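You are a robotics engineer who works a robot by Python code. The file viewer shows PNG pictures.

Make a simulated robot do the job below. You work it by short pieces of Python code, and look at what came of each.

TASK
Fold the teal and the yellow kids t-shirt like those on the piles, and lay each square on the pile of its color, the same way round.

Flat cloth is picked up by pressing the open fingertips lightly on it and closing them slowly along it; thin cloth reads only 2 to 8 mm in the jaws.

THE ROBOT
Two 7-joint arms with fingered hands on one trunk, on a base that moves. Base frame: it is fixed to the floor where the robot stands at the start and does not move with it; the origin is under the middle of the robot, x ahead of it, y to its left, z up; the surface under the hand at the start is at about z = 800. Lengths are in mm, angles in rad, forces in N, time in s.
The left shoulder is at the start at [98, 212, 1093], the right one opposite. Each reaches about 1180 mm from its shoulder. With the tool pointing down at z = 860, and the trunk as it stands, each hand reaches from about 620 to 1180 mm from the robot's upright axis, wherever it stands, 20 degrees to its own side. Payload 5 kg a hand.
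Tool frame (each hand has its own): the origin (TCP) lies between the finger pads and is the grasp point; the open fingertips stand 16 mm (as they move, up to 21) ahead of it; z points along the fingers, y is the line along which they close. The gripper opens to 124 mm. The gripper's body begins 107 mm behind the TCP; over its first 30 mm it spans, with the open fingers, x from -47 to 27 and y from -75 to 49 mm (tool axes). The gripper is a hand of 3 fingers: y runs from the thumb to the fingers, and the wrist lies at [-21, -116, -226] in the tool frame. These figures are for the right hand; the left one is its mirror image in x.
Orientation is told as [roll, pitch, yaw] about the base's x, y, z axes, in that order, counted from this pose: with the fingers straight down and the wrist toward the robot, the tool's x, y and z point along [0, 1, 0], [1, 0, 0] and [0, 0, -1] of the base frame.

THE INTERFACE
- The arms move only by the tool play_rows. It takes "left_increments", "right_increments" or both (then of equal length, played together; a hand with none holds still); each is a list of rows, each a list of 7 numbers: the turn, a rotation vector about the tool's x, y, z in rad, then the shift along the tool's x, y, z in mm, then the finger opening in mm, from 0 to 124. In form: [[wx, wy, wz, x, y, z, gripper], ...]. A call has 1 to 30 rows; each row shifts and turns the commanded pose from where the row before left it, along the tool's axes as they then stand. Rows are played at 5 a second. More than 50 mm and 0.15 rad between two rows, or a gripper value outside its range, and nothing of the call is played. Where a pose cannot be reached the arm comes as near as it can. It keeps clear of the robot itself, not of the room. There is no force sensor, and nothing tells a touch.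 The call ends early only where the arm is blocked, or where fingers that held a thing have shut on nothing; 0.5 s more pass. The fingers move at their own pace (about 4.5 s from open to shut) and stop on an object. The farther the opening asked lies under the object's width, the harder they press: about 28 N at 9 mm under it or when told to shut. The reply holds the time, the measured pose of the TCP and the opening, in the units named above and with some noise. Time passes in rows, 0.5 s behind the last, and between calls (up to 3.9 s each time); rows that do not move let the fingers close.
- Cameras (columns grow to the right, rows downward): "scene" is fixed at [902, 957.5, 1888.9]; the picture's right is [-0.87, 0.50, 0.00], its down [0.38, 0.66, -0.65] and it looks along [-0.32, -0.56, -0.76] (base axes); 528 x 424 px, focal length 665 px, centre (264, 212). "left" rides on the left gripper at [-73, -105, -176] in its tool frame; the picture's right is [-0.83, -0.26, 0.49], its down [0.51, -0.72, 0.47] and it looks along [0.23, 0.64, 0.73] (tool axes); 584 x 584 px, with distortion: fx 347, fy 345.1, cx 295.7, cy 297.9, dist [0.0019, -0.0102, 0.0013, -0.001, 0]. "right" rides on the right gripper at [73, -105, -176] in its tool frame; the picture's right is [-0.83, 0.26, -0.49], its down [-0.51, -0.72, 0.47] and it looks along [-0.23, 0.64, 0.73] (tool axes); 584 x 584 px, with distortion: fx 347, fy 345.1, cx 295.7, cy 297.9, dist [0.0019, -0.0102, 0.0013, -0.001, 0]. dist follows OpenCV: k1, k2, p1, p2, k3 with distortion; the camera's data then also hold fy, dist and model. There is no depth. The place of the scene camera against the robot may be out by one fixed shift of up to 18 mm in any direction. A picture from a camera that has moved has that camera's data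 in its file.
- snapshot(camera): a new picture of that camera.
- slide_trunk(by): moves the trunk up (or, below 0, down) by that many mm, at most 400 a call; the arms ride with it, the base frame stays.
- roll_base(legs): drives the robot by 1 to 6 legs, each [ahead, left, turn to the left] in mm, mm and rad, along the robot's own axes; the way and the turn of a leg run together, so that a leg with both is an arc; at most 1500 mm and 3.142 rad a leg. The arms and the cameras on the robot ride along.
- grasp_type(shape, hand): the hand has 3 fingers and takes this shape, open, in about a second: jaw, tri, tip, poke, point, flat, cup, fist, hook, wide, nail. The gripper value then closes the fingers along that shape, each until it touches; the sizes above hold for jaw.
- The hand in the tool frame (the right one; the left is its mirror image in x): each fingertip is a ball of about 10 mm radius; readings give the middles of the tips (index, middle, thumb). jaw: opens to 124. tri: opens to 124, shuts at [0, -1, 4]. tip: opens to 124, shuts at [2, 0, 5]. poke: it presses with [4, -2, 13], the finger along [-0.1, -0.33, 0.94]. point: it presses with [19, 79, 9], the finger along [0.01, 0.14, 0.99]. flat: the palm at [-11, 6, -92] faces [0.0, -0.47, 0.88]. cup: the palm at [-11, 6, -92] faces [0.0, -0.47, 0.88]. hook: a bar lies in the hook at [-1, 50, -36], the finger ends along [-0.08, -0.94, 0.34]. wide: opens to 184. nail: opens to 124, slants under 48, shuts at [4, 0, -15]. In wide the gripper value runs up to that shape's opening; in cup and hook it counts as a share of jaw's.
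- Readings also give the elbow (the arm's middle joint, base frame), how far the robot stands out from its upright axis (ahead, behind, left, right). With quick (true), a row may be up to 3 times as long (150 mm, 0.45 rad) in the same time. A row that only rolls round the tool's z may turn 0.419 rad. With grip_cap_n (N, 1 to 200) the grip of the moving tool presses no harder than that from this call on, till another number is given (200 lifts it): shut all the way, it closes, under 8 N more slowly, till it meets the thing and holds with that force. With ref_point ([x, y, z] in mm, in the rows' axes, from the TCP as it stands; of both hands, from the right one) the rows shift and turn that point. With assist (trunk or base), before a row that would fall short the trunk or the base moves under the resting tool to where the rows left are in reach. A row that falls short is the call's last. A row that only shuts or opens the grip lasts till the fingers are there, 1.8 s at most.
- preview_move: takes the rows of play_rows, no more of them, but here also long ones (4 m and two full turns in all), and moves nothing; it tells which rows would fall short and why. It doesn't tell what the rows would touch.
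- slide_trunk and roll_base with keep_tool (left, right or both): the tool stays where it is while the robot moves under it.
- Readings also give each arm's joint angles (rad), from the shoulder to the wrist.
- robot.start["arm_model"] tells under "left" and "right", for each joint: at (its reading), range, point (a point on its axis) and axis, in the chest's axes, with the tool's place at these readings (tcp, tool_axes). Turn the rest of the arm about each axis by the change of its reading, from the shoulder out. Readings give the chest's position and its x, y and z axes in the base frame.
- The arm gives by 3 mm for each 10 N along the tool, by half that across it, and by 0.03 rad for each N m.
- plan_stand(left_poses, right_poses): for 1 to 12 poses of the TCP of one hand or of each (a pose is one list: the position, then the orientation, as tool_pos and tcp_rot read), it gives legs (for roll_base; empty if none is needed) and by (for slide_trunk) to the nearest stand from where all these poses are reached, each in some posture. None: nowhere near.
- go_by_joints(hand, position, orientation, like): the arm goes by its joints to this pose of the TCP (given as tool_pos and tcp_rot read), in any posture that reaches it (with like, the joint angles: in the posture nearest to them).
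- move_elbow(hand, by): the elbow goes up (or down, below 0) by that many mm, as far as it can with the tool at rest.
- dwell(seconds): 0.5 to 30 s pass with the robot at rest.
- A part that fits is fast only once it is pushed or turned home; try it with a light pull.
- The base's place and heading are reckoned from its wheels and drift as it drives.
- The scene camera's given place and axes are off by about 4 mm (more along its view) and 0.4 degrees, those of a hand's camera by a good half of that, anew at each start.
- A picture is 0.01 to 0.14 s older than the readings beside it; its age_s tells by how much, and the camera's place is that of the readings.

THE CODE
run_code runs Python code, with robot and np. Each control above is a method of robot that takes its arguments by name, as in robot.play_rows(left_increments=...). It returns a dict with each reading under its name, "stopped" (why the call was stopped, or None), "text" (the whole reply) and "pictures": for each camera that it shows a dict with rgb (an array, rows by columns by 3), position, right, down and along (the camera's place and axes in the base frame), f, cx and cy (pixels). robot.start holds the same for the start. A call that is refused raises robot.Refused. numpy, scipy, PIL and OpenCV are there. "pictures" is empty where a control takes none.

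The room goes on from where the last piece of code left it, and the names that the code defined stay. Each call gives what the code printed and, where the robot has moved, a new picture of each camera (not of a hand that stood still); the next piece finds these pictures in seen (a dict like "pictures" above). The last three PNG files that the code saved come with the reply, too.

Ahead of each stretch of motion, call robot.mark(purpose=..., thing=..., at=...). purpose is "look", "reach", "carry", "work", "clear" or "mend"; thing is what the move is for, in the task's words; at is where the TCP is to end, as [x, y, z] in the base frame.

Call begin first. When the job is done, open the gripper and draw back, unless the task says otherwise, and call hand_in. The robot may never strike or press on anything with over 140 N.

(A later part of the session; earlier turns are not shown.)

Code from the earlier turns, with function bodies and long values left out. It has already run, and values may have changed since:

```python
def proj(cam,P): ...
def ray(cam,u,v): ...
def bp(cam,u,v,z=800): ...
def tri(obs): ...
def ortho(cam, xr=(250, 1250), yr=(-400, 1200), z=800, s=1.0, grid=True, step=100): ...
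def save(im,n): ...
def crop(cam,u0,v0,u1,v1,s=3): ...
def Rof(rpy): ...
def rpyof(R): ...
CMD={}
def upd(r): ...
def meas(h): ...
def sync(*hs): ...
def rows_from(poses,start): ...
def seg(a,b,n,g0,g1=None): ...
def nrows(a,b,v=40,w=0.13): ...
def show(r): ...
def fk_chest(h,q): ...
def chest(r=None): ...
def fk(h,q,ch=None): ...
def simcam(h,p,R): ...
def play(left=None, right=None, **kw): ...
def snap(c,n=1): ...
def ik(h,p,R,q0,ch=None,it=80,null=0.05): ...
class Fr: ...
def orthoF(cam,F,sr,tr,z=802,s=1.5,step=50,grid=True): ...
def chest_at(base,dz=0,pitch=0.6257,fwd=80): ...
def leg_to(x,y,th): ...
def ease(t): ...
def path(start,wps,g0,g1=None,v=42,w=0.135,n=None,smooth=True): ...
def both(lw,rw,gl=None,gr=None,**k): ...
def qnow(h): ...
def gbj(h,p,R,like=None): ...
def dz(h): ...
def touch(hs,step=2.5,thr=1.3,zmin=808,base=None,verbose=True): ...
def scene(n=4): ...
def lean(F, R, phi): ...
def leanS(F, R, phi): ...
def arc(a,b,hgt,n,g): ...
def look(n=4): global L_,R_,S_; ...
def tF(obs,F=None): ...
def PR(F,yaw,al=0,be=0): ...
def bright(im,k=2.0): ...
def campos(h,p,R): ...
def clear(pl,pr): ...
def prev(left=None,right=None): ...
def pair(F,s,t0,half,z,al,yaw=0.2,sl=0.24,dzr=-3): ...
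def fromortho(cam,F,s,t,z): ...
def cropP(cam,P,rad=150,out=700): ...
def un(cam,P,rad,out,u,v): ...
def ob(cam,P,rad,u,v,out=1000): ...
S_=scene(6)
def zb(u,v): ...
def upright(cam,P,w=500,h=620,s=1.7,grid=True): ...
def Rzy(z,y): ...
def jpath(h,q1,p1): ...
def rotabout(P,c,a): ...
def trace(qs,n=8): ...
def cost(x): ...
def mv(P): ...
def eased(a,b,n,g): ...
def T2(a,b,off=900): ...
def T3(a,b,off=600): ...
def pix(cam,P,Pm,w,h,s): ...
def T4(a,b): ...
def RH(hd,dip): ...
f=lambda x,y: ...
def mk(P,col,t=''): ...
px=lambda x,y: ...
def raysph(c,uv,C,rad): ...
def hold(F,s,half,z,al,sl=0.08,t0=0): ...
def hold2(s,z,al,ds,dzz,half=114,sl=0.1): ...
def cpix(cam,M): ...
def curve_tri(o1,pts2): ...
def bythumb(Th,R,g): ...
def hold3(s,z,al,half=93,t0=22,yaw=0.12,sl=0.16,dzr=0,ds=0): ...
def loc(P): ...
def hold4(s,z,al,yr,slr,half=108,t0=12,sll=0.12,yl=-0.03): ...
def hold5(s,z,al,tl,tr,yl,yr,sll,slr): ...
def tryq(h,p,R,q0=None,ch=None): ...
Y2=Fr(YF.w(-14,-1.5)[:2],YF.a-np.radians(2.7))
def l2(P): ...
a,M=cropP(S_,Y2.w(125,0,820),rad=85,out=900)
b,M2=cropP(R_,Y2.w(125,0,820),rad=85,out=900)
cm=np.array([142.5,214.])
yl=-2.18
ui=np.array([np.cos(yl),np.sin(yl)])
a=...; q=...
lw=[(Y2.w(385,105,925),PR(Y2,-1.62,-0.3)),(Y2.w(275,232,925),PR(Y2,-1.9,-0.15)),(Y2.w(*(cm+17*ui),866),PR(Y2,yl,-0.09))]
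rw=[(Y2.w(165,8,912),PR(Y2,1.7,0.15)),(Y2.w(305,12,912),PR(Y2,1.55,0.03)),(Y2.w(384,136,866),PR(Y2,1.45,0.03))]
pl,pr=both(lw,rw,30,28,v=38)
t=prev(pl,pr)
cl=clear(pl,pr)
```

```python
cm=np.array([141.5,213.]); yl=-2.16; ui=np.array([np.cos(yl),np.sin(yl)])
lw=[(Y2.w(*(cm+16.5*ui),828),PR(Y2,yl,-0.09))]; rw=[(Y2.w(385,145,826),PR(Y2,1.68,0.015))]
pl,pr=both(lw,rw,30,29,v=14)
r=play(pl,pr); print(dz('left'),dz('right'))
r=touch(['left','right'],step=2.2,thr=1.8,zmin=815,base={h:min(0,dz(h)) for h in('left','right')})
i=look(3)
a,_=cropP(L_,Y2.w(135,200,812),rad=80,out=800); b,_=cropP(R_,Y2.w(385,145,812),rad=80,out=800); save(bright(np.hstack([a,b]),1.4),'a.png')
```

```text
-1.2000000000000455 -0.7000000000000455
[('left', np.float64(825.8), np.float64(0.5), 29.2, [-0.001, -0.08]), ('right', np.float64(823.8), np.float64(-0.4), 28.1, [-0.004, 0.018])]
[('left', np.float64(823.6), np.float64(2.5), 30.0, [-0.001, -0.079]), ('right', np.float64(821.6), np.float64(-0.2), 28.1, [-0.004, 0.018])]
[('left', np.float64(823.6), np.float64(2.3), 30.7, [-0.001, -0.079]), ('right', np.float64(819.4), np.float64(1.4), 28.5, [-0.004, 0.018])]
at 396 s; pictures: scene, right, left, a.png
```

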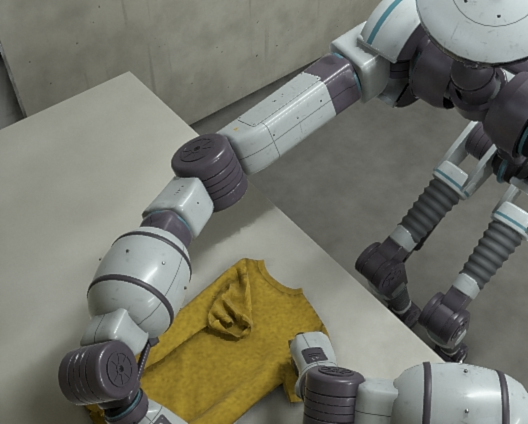

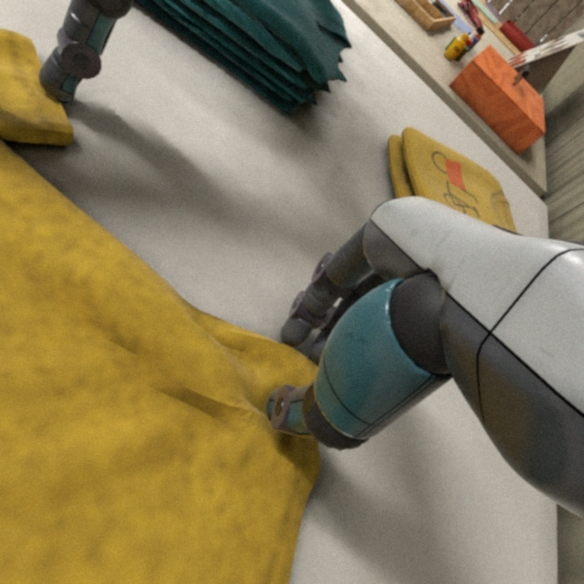

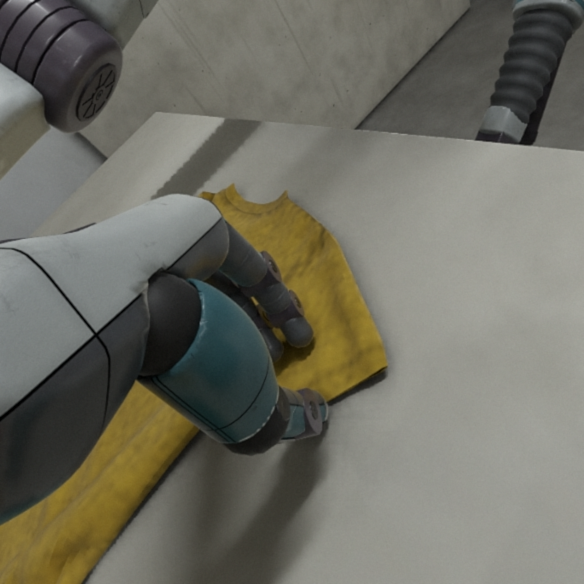

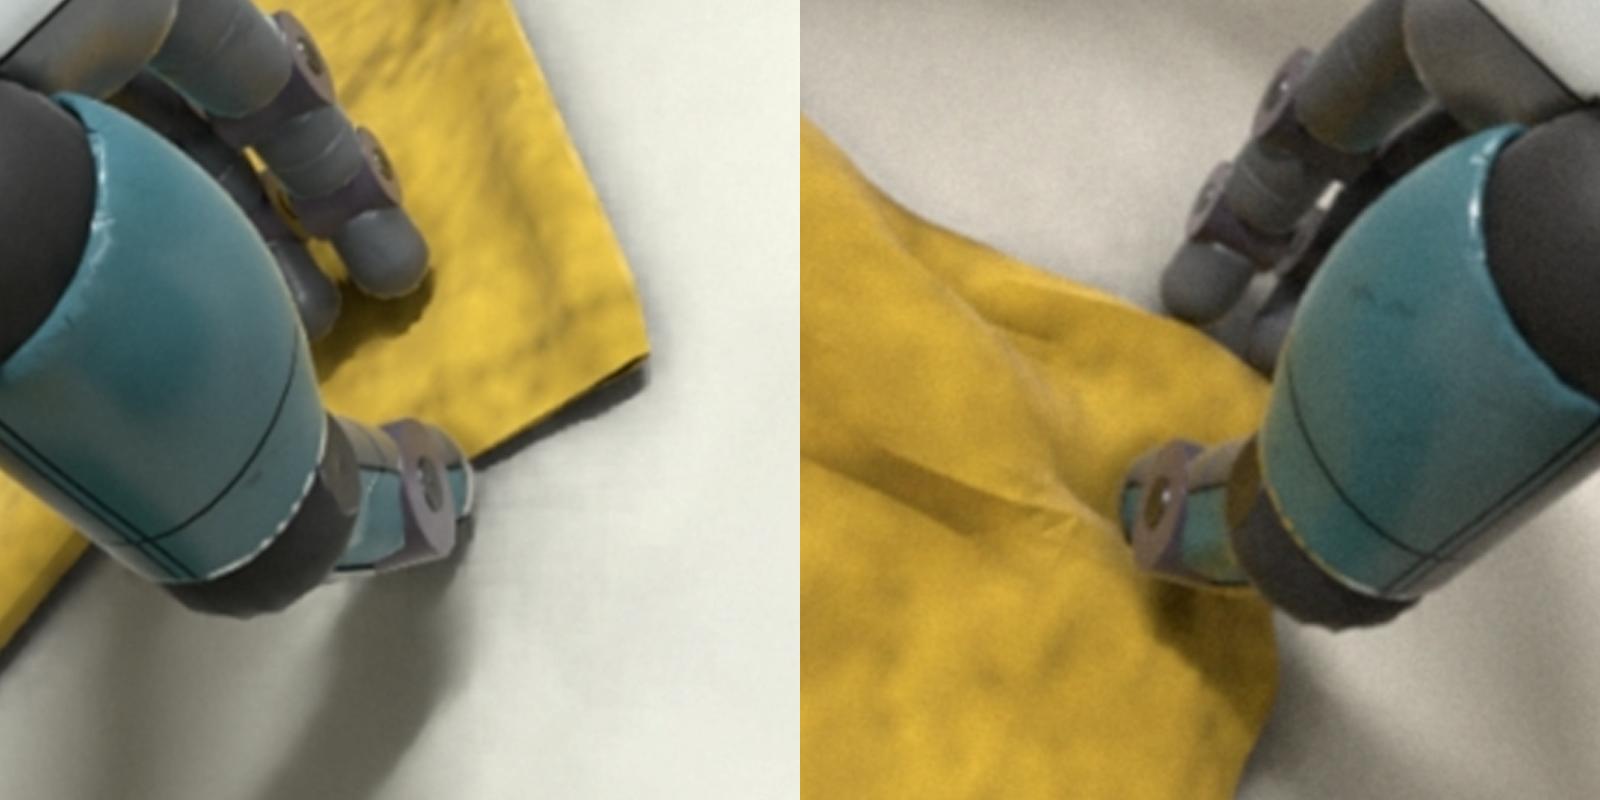

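```python
p,R=CMD['left']; q,Q=CMD['right']
hz=lambda v: v*np.array([1,1,0])/np.linalg.norm(v[:2])
pl=seg((p,R),(p+hz(R[:,1])*15+[0,0,-0.5],PR(Y2,yl,-0.16)),8,30,0); pl+=[pl[-1]]*2
pr=seg((q,Q),(q-hz(Q[:,1])*19+[0,0,-1.0],Q),8,29,0); pr+=[pr[-1]]*2
r=play(pl,pr); print(r['left_finger_gap'],r['right_finger_gap'],r['stopped'])
robot.mark(purpose='work',thing='yellow kids t-shirt',at=[float(x) for x in CMD['left'][0]+[0,0,12]])
r=play(seg(CMD['left'],(CMD['left'][0]+[0,0,12],CMD['left'][1]),2,0),seg(CMD['right'],(CMD['right'][0]+[0,0,12],Q),2,0))
print(r['left_finger_gap'],r['right_finger_gap'],r['stopped'],l2(CMD['left'][0]),l2(CMD['right'][0]))
i=look(3)
a,_=cropP(L_,Y2.w(135,190,815),rad=80,out=800); b,_=cropP(R_,Y2.w(385,130,815),rad=80,out=800); save(bright(np.hstack([a,b]),1.4),'a.png')
```

```text
3.3 6.3 None
0.4 4.1 None [124.  186.8 835.1] [387.1 126.1 830.4]
at 400 s; pictures: scene, right, left, a.png
```

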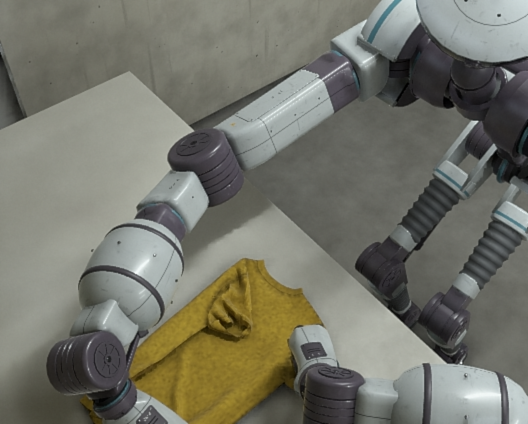

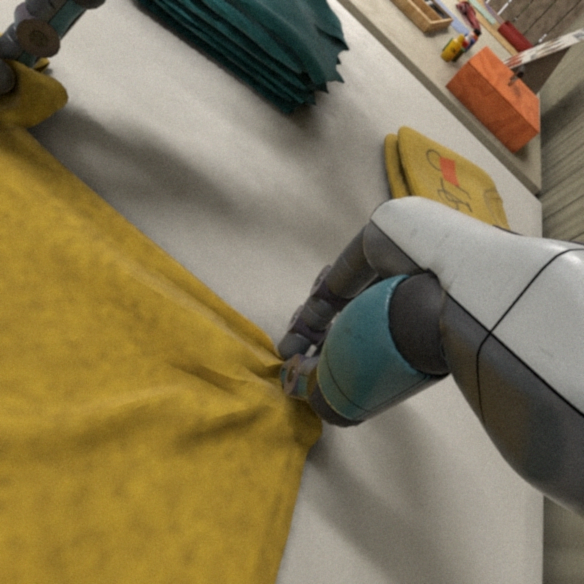

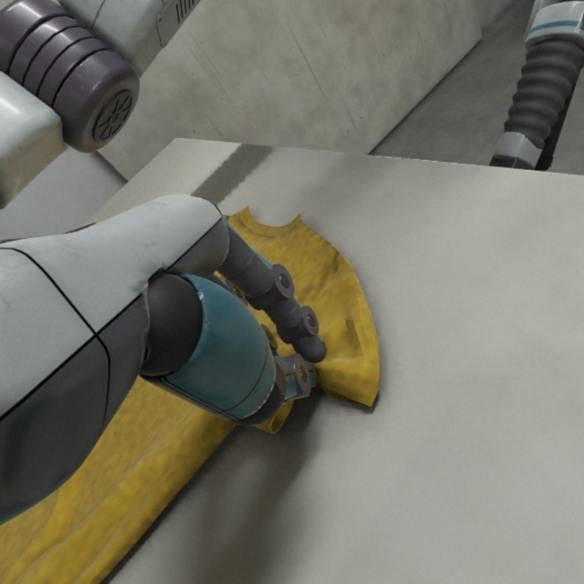

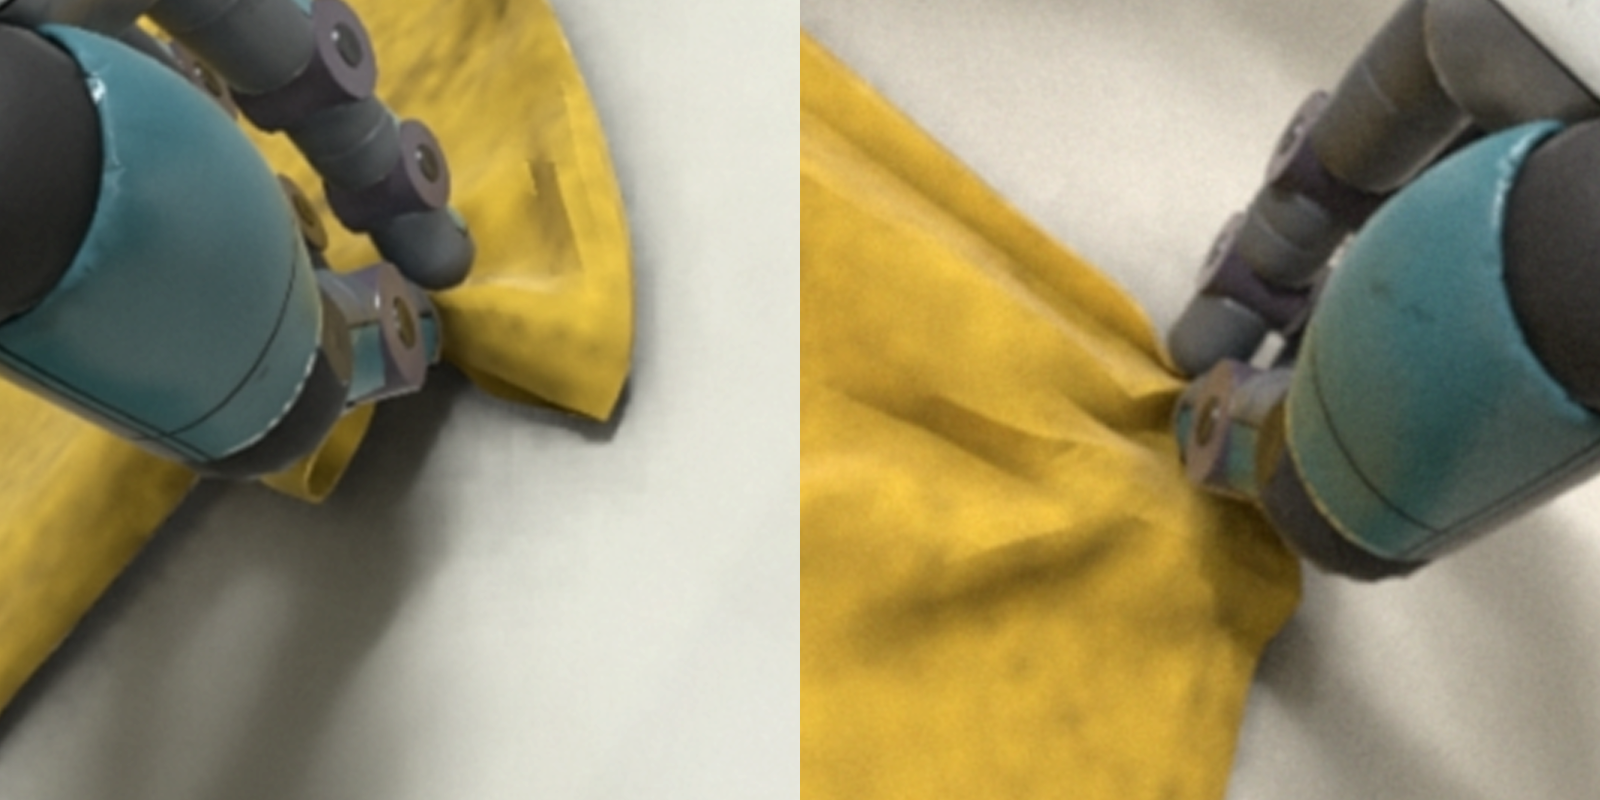

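```python
l1=(Y2.w(125,188,842),PR(Y2,yl,-0.16)); r1=(Y2.w(394,141,838),PR(Y2,1.65,0.03))
le=(Y2.w(124,-14,841),PR(Y2,-1.05,0.38)); re=(Y2.w(396,32,834),PR(Y2,1.52,-0.45))
n=16
pl=seg(CMD['left'],l1,3,0)+arc(l1,le,54,n,0); pr=seg(CMD['right'],r1,3,0)+arc(r1,re,20,n,0)
t=prev(pl,pr); cl=clear(pl,pr); print(t,cl)
if t.startswith('every') and cl>50:
    robot.mark(purpose='work',thing='yellow kids t-shirt',at=[float(x) for x in le[0]])
    r=play(pl,pr); show(r)
    i=look(4)
    save(orthoF(S_,Y2,(-50,480),(-260,280),z=808,s=1.7),'a.png')
    save(np.hstack([orthoF(L_,Y2,(-50,480),(-220,220),z=812,s=1.9),orthoF(R_,Y2,(-50,480),(-220,220),z=812,s=1.9)]),'b.png')
```

```text
every row is in reach 122
t 404.3 stopped None base [-30.6, 293.7, 0.226] chest [51.6, 312.1, 1105.0]
left [640.3, 345.2, 839.5] [0.009, 0.384, -0.728] gap 0.0 q [2.529, 0.319, -1.976, 1.785, 1.707, -0.991, 0.452] el [424.8, 737.9, 1232.0]
right [884.1, 471.9, 833.3] [0.0, -0.447, 1.839] gap 4.1 q [1.824, 0.354, -0.906, 0.857, 2.005, -1.374, -1.309] el [570.7, 71.0, 947.0]
at 404 s; pictures: scene, right, left, a.png, b.png
```

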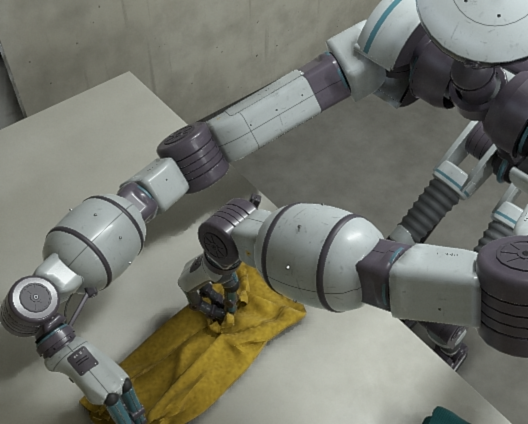

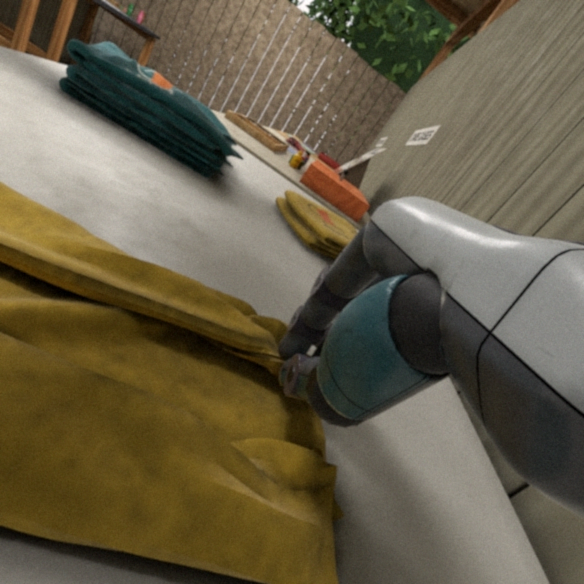

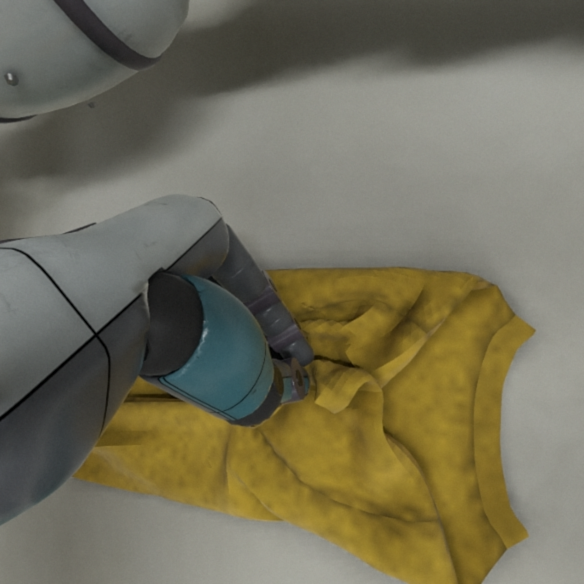

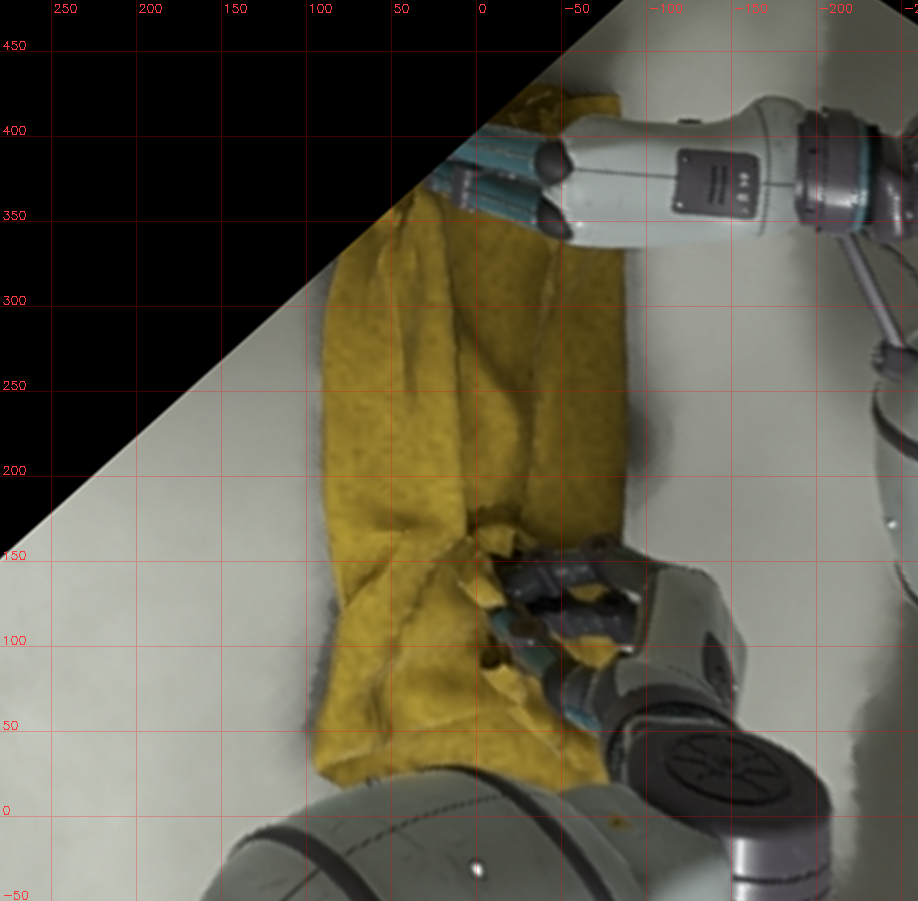

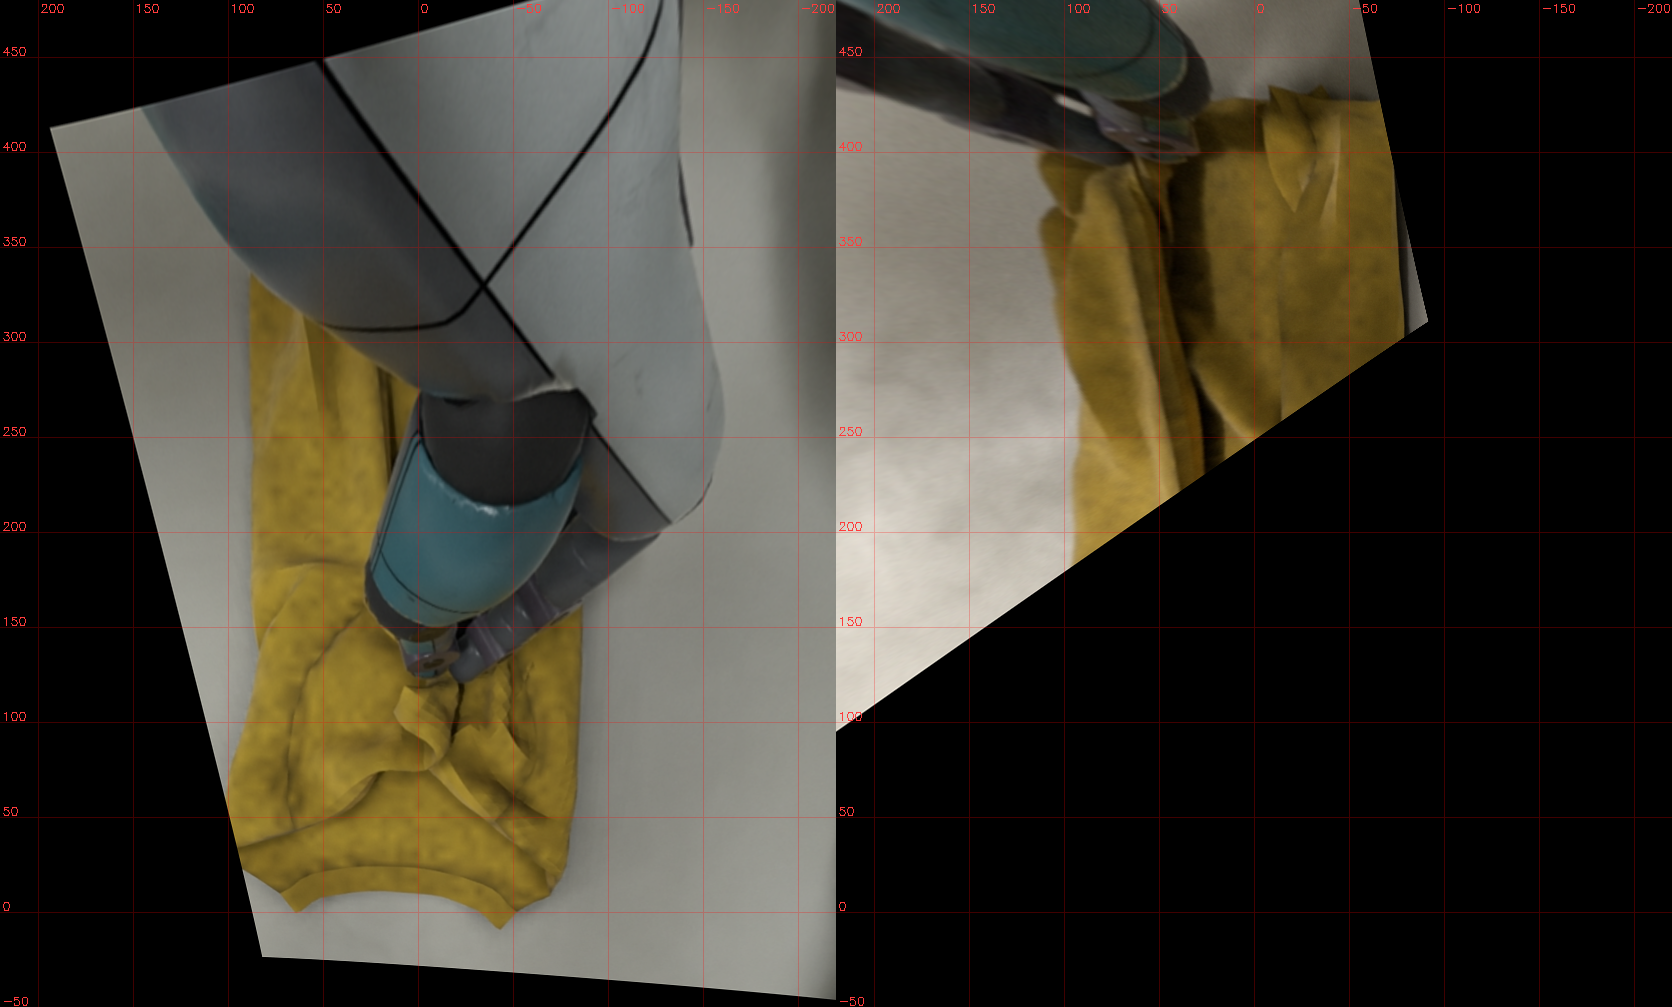

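```python
for yaw,sl in [(.2,.24),(.25,.28),(.3,.3),(.3,.35)]:
    print(yaw,sl,[clear(*[[x+(0,)] for x in pair(Y2,400,0,58,830,al,yaw=yaw,sl=sl)]) for al in (0.05,-0.3,-0.6)])
p,R=CMD['left']; q,Q=CMD['right']
p1=Y2.w(132,-16,839)
pl=seg((p,R),(p1,R),2,0); pr=[(q,Q,0)]*2
for g in [7,14,20,21]:
    pl.append((p1+[0,0,g*0.24],R,g)); pr.append((q+[0,0,g*0.24],Q,g))
pl+=seg(pl[-1][:2],(pl[-1][0]-R[:,2]*50,R),3,21,23); pr+=seg(pr[-1][:2],(pr[-1][0]-Q[:,2]*50,Q),3,21,23)
hl,hr=pair(Y2,412,0,60,890,0.03,yaw=.28,sl=.3)
a=path(pl[-1][:2],[(Y2.w(200,30,925),PR(Y2,-0.7,0.15)),(Y2.w(320,70,920),lean(Y2,PR(Y2,-0.4,0.05),0.2)),hl],23,34,v=30)
b=path(pr[-1][:2],[(Y2.w(402,-45,905),lean(Y2,PR(Y2,1.0,-0.2),-0.15)),hr],23,34,v=30)
n=max(len(a),len(b))
a=path(pl[-1][:2],[(Y2.w(200,30,925),PR(Y2,-0.7,0.15)),(Y2.w(320,70,920),lean(Y2,PR(Y2,-0.4,0.05),0.2)),hl],23,34,n=n)
b=path(pr[-1][:2],[(Y2.w(402,-45,905),lean(Y2,PR(Y2,1.0,-0.2),-0.15)),hr],23,34,n=n)
print(len(pl),n,prev(pl+a,pr+b),clear(pl+a,pr+b))
```

```text
0.2 0.24 [48, 49, 38]
0.25 0.28 [68, 68, 64]
0.3 0.3 [68, 68, 68]
0.3 0.35 [67, 67, 67]
9 11 every row is in reach 72
at 404 s; pictures: scene
```

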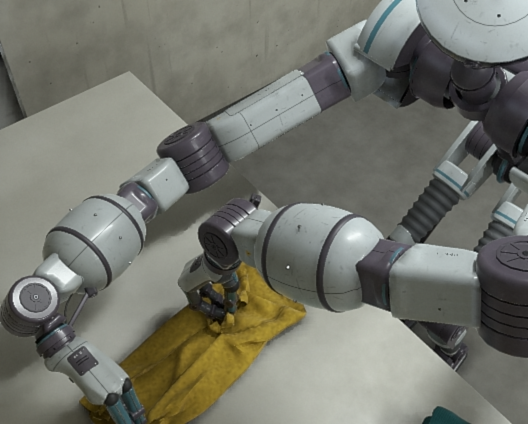

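```python
hl,hr=pair(Y2,412,0,60,885,0.03,yaw=.22,sl=.25)
a=path(pl[-1][:2],[(Y2.w(200,30,925),PR(Y2,-0.7,0.15)),(Y2.w(320,70,920),lean(Y2,PR(Y2,-0.4,0.05),0.2)),hl],23,34,n=n)
b=path(pr[-1][:2],[(Y2.w(402,-45,905),lean(Y2,PR(Y2,1.0,-0.2),-0.15)),hr],23,34,n=n)
print(prev(pl+a,pr+b),clear(pl+a,pr+b))
robot.mark(purpose='clear',thing='yellow kids t-shirt',at=[float(x) for x in pl[-1][0]])
r=play(pl,pr)
robot.mark(purpose='reach',thing='yellow kids t-shirt',at=[float(x) for x in hl[0]])
r=play(a,b); show(r)
i=look(5)
save(orthoF(S_,Y2,(-50,480),(-200,200),z=812,s=1.9),'a.png')
save(np.hstack([bright(orthoF(L_,Y2,(270,470),(-120,120),z=814,s=3.8,step=20),1.3),bright(orthoF(R_,Y2,(270,470),(-120,120),z=814,s=3.8,step=20),1.3)]),'b.png')
print(l2(L_['position']),l2(R_['position']))
```

```text
every row is in reach 61
t 409.7 stopped None base [-30.5, 293.7, 0.226] chest [51.9, 311.9, 1105.0]
left [890.8, 505.4, 884.4] [-0.234, -0.026, 0.096] gap 33.7 q [2.47, 0.457, -2.004, 1.421, 1.421, -0.709, 1.068] el [398.9, 797.0, 1199.0]
right [928.2, 389.5, 880.8] [0.244, -0.022, 0.536] gap 33.3 q [1.979, 0.639, -1.21, 1.353, 1.311, -1.051, 0.44] el [561.0, -52.9, 1019.0]
[ 298.9   53.6 1069. ] [ 299.6  -58.6 1066. ]
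at 410 s; pictures: scene, right, left, a.png, b.png
```

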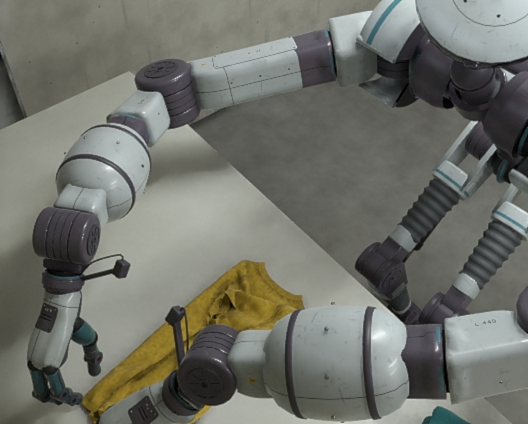

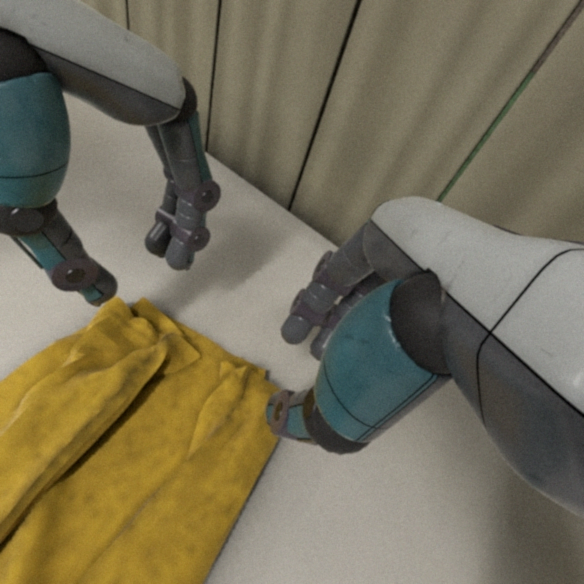

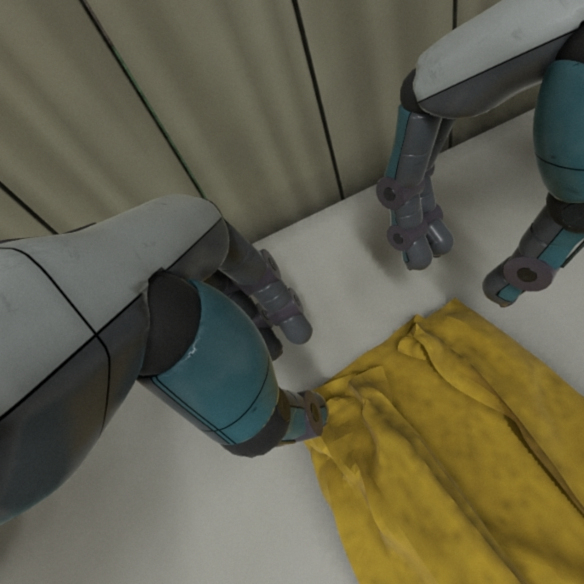

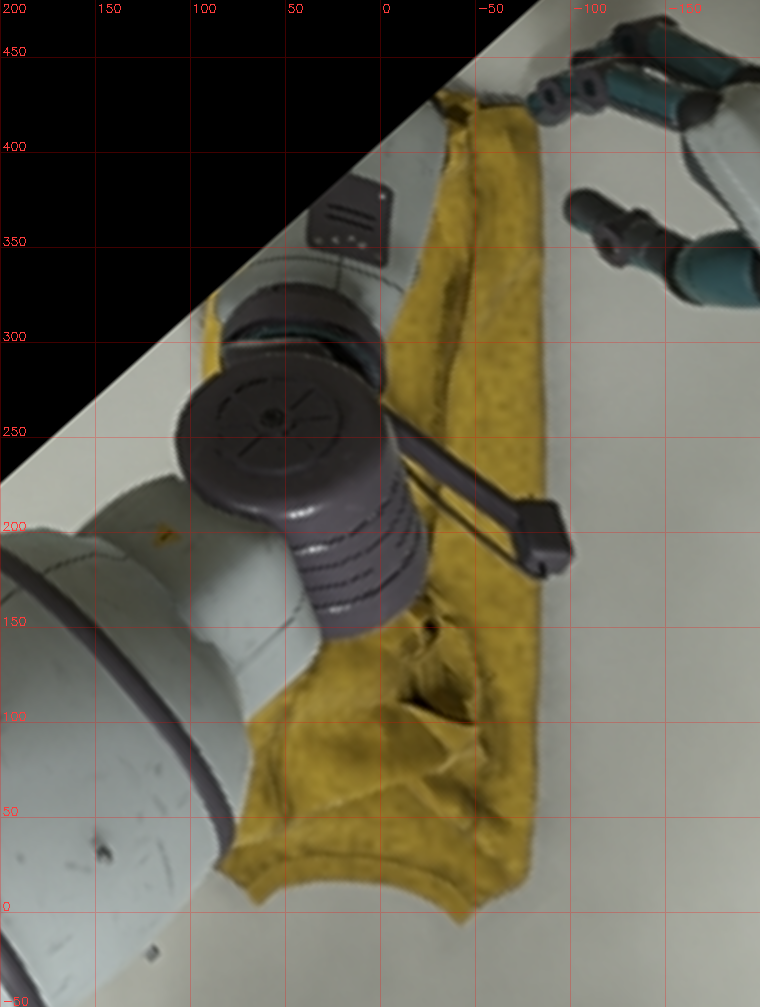

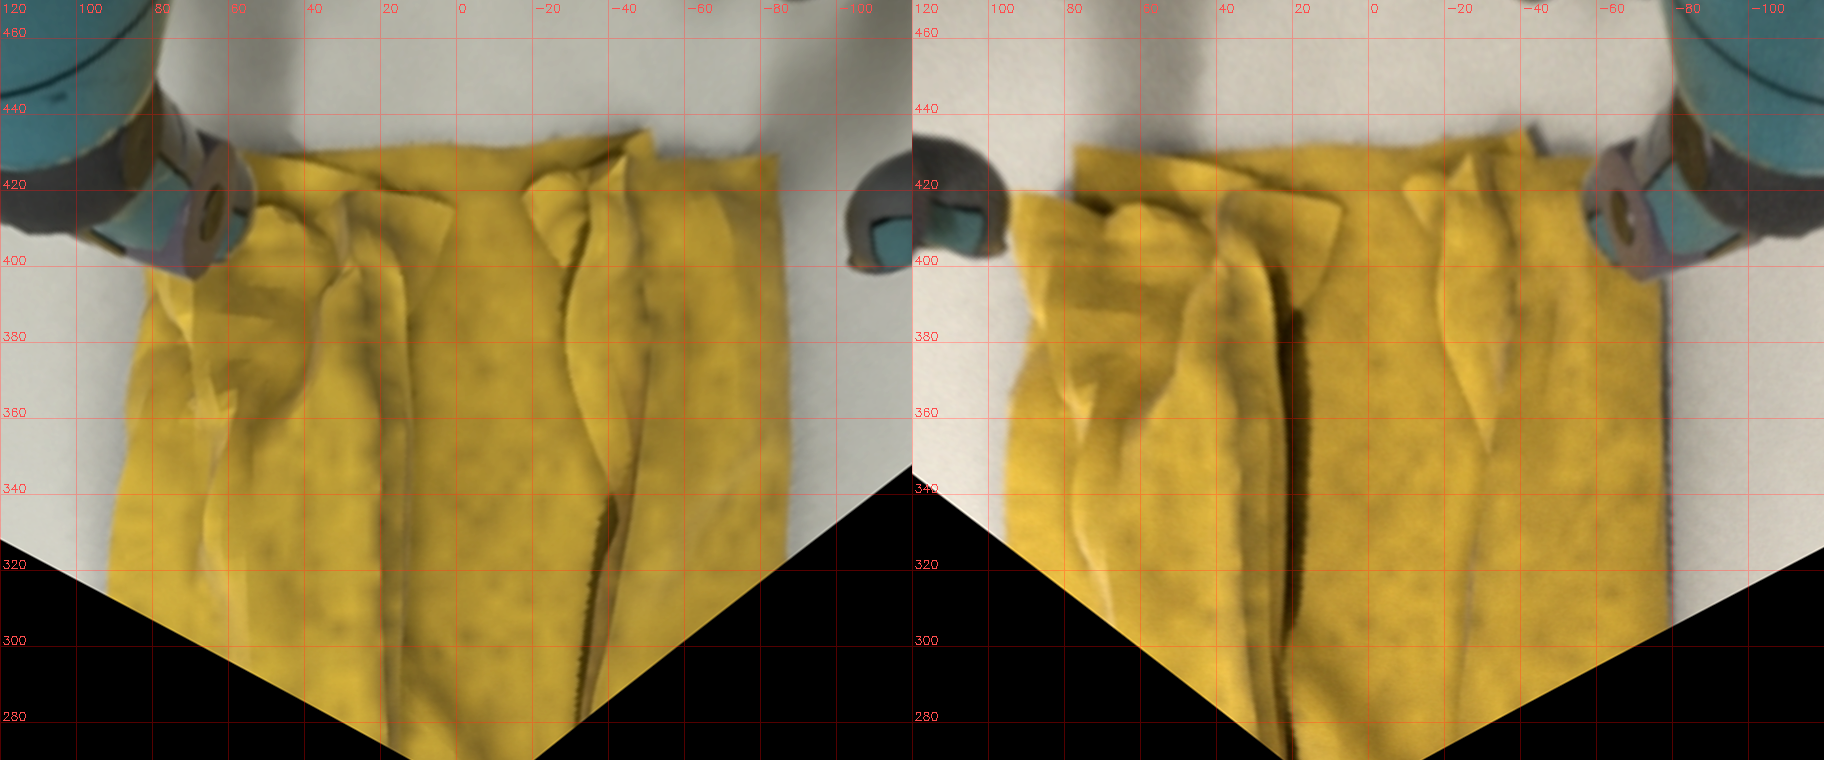

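```python
hl,hr=pair(Y2,413,0,53,836,0.07,yaw=.24,sl=.27)
pl,pr=both([hl],[hr],38,38,v=16)
print(prev(pl,pr),clear(pl,pr))
r=play(pl,pr); print(dz('left'),dz('right'))
r=touch(['left','right'],step=2.5,thr=1.8,zmin=812,base={h:min(0,dz(h)) for h in('left','right')})
i=look(3)
a,_=cropP(L_,Y2.w(410,10,815),rad=120,out=850); b,_=cropP(R_,Y2.w(410,-10,815),rad=120,out=850); save(bright(np.hstack([a,b]),1.4),'a.png')
```

```text
every row is in reach 57
-0.39999999999997726 -1.1000000000000227
[('left', np.float64(833.5), np.float64(-0.7), 37.4, [-0.254, 0.0]), ('right', np.float64(830.5), np.float64(-0.7), 37.4, [0.256, 0.007])]
[('left', np.float64(831.0), np.float64(-0.3), 37.4, [-0.254, 0.0]), ('right', np.float64(828.0), np.float64(-0.6), 37.4, [0.256, 0.007])]
[('left', np.float64(828.5), np.float64(0.1), 36.6, [-0.253, 0.0]), ('right', np.float64(825.5), np.float64(-0.6), 38.5, [0.256, 0.007])]
[('left', np.float64(826.0), np.float64(2.6), 39.2, [-0.253, -0.004]), ('right', np.float64(823.0), np.float64(1.5), 38.5, [0.257, 0.002])]
at 415 s; pictures: scene, right, left, a.png
```

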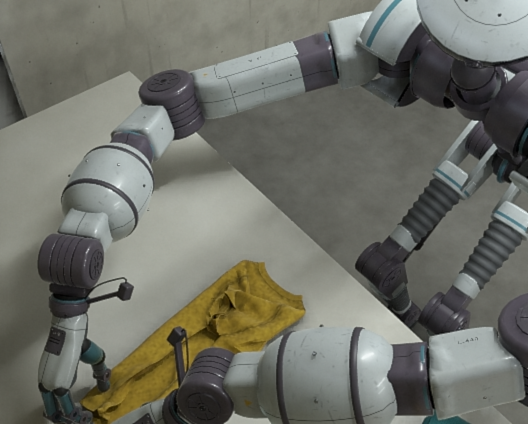

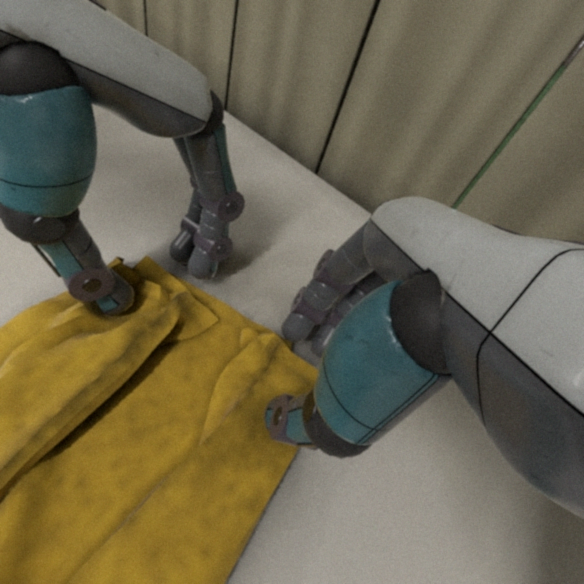

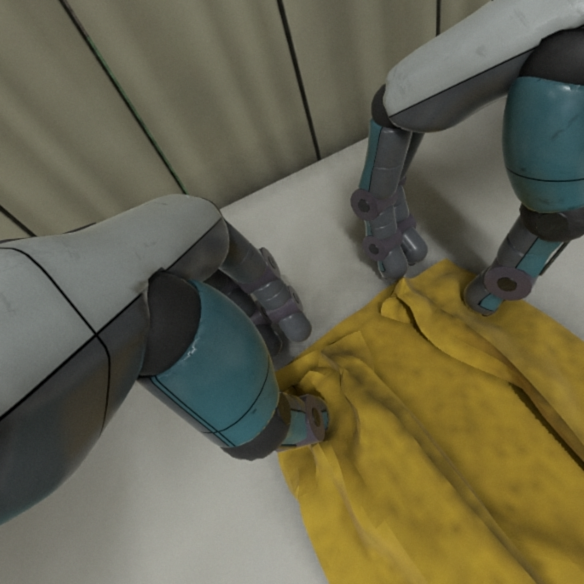

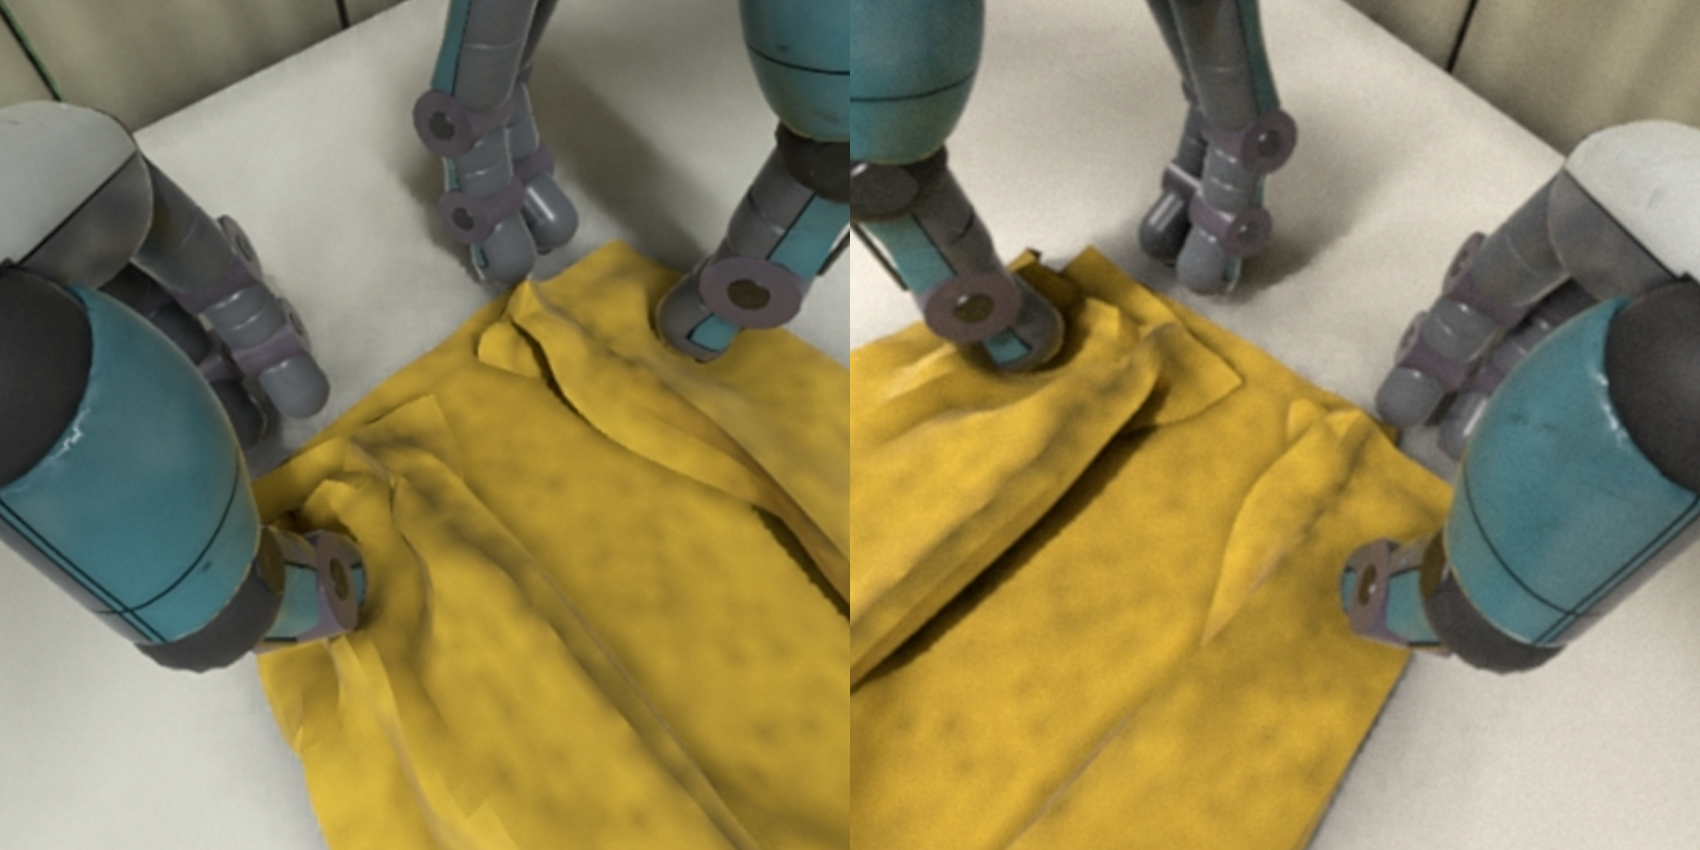

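```python
zl=CMD['left'][0][2]; zr=CMD['right'][0][2]
a1,b1=pair(Y2,413,0,53,zl-2,0.14,yaw=.24,sl=.27,dzr=zr-zl)
hz=lambda v: v*np.array([1,1,0])/np.linalg.norm(v[:2])
a2=(a1[0]-hz(a1[1][:,1])*21+[0,0,-0.5],a1[1]); b2=(b1[0]-hz(b1[1][:,1])*21+[0,0,-0.5],b1[1])
pl=seg(CMD['left'],a1,2,38)+seg(a1,a2,9,38,0); pr=seg(CMD['right'],b1,2,38)+seg(b1,b2,9,38,0)
pl+=[pl[-1]]*2; pr+=[pr[-1]]*2
r=play(pl,pr); print(r['left_finger_gap'],r['right_finger_gap'],r['stopped'],dz('left'),dz('right'),l2(CMD['left'][0]),l2(CMD['right'][0]))
i=look(3)
a,_=cropP(L_,Y2.w(400,10,815),rad=120,out=850); b,_=cropP(R_,Y2.w(400,-10,815),rad=120,out=850); save(bright(np.hstack([a,b]),1.4),'a.png')
```

```text
4.8 3.0 None 2.8999999999999773 0.7999999999999545 [392.7  58.6 823.5] [392.7 -58.6 820.5]
at 419 s; pictures: scene, right, left, a.png
```

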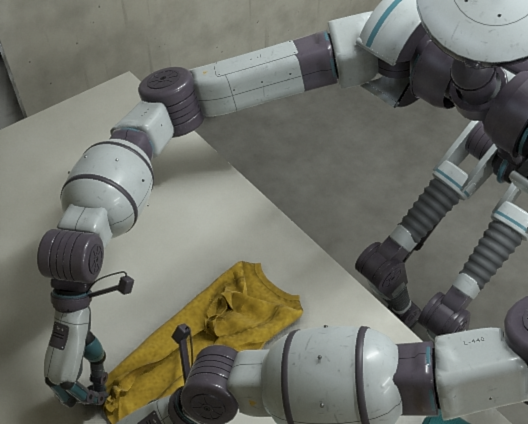

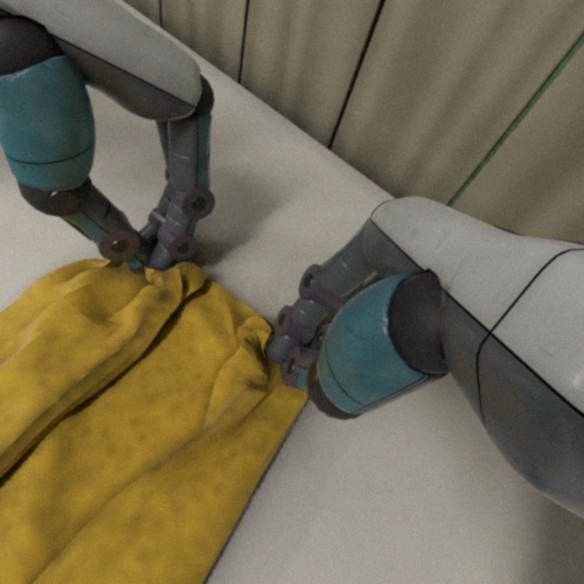

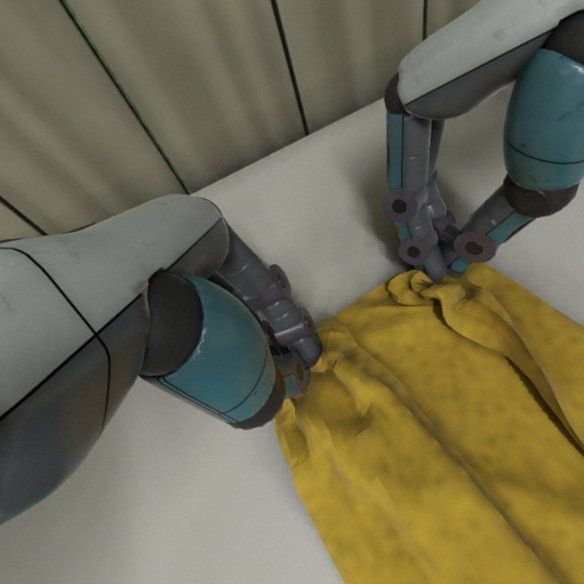

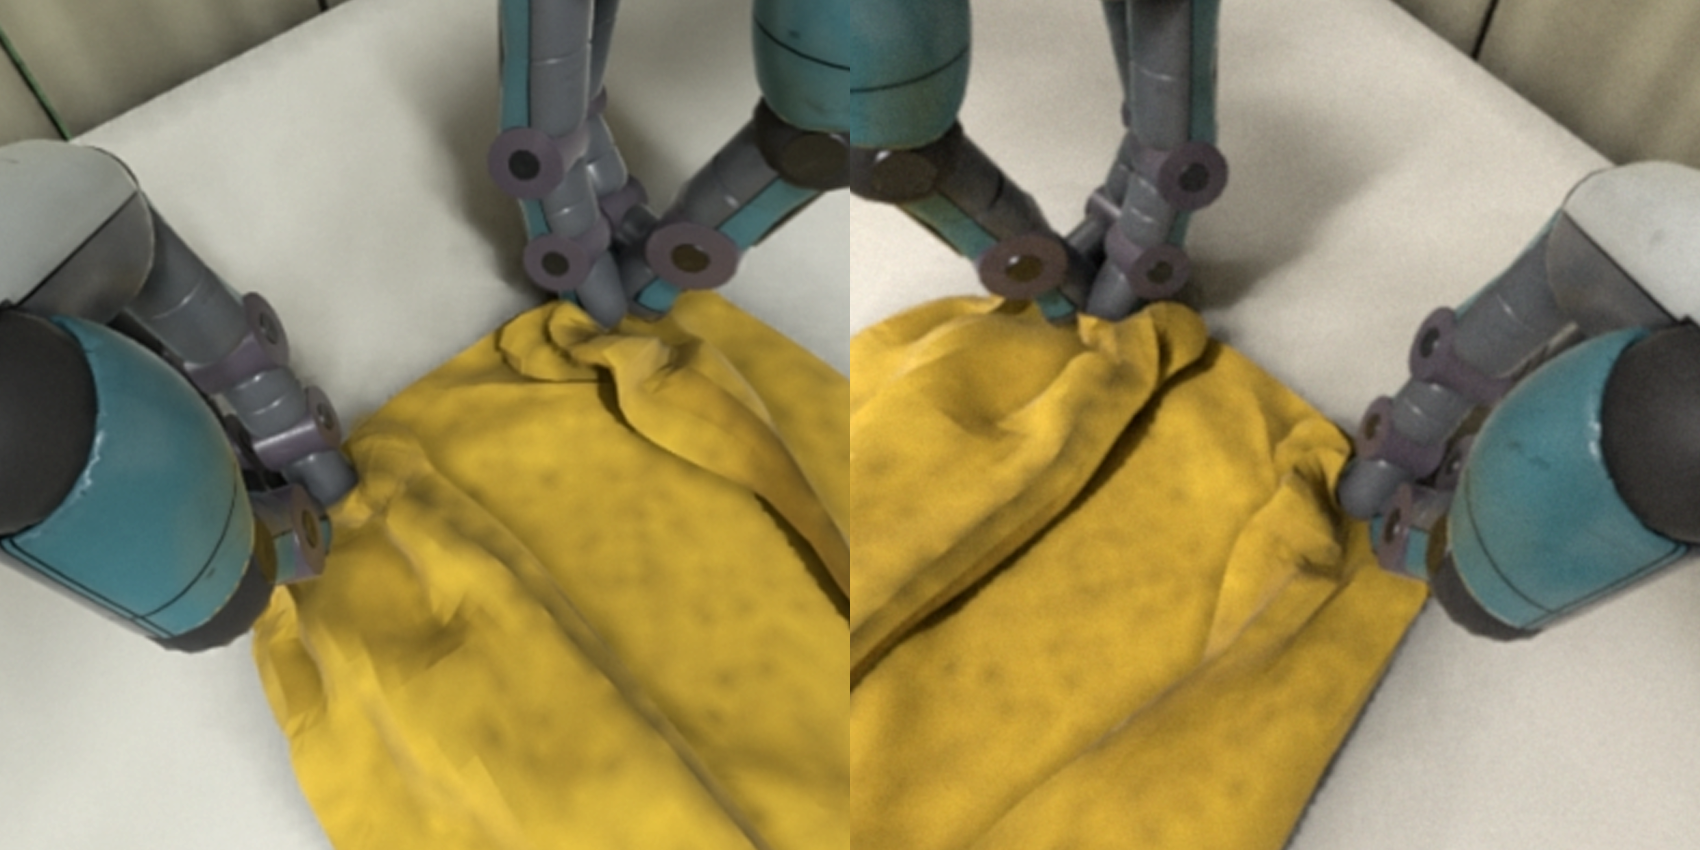

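```python
a,b=pair(Y2,390,0,58.6,850,0.08,yaw=.24,sl=.27)
robot.mark(purpose='work',thing='yellow kids t-shirt',at=[float(x) for x in a[0]])
r=play(seg(CMD['left'],a,3,0),seg(CMD['right'],b,3,0)); print(r['left_finger_gap'],r['right_finger_gap'],r['stopped'])
i=look(3)
a,_=cropP(L_,Y2.w(390,10,825),rad=120,out=850); b,_=cropP(R_,Y2.w(390,-10,825),rad=120,out=850); save(bright(np.hstack([a,b]),1.4),'a.png')
a,_=cropP(S_,Y2.w(370,-30,825),rad=110,out=800); save(bright(a,1.4),'b.png')
```

```text
1.1 0.0 None
at 421 s; pictures: scene, right, left, a.png, b.png
```

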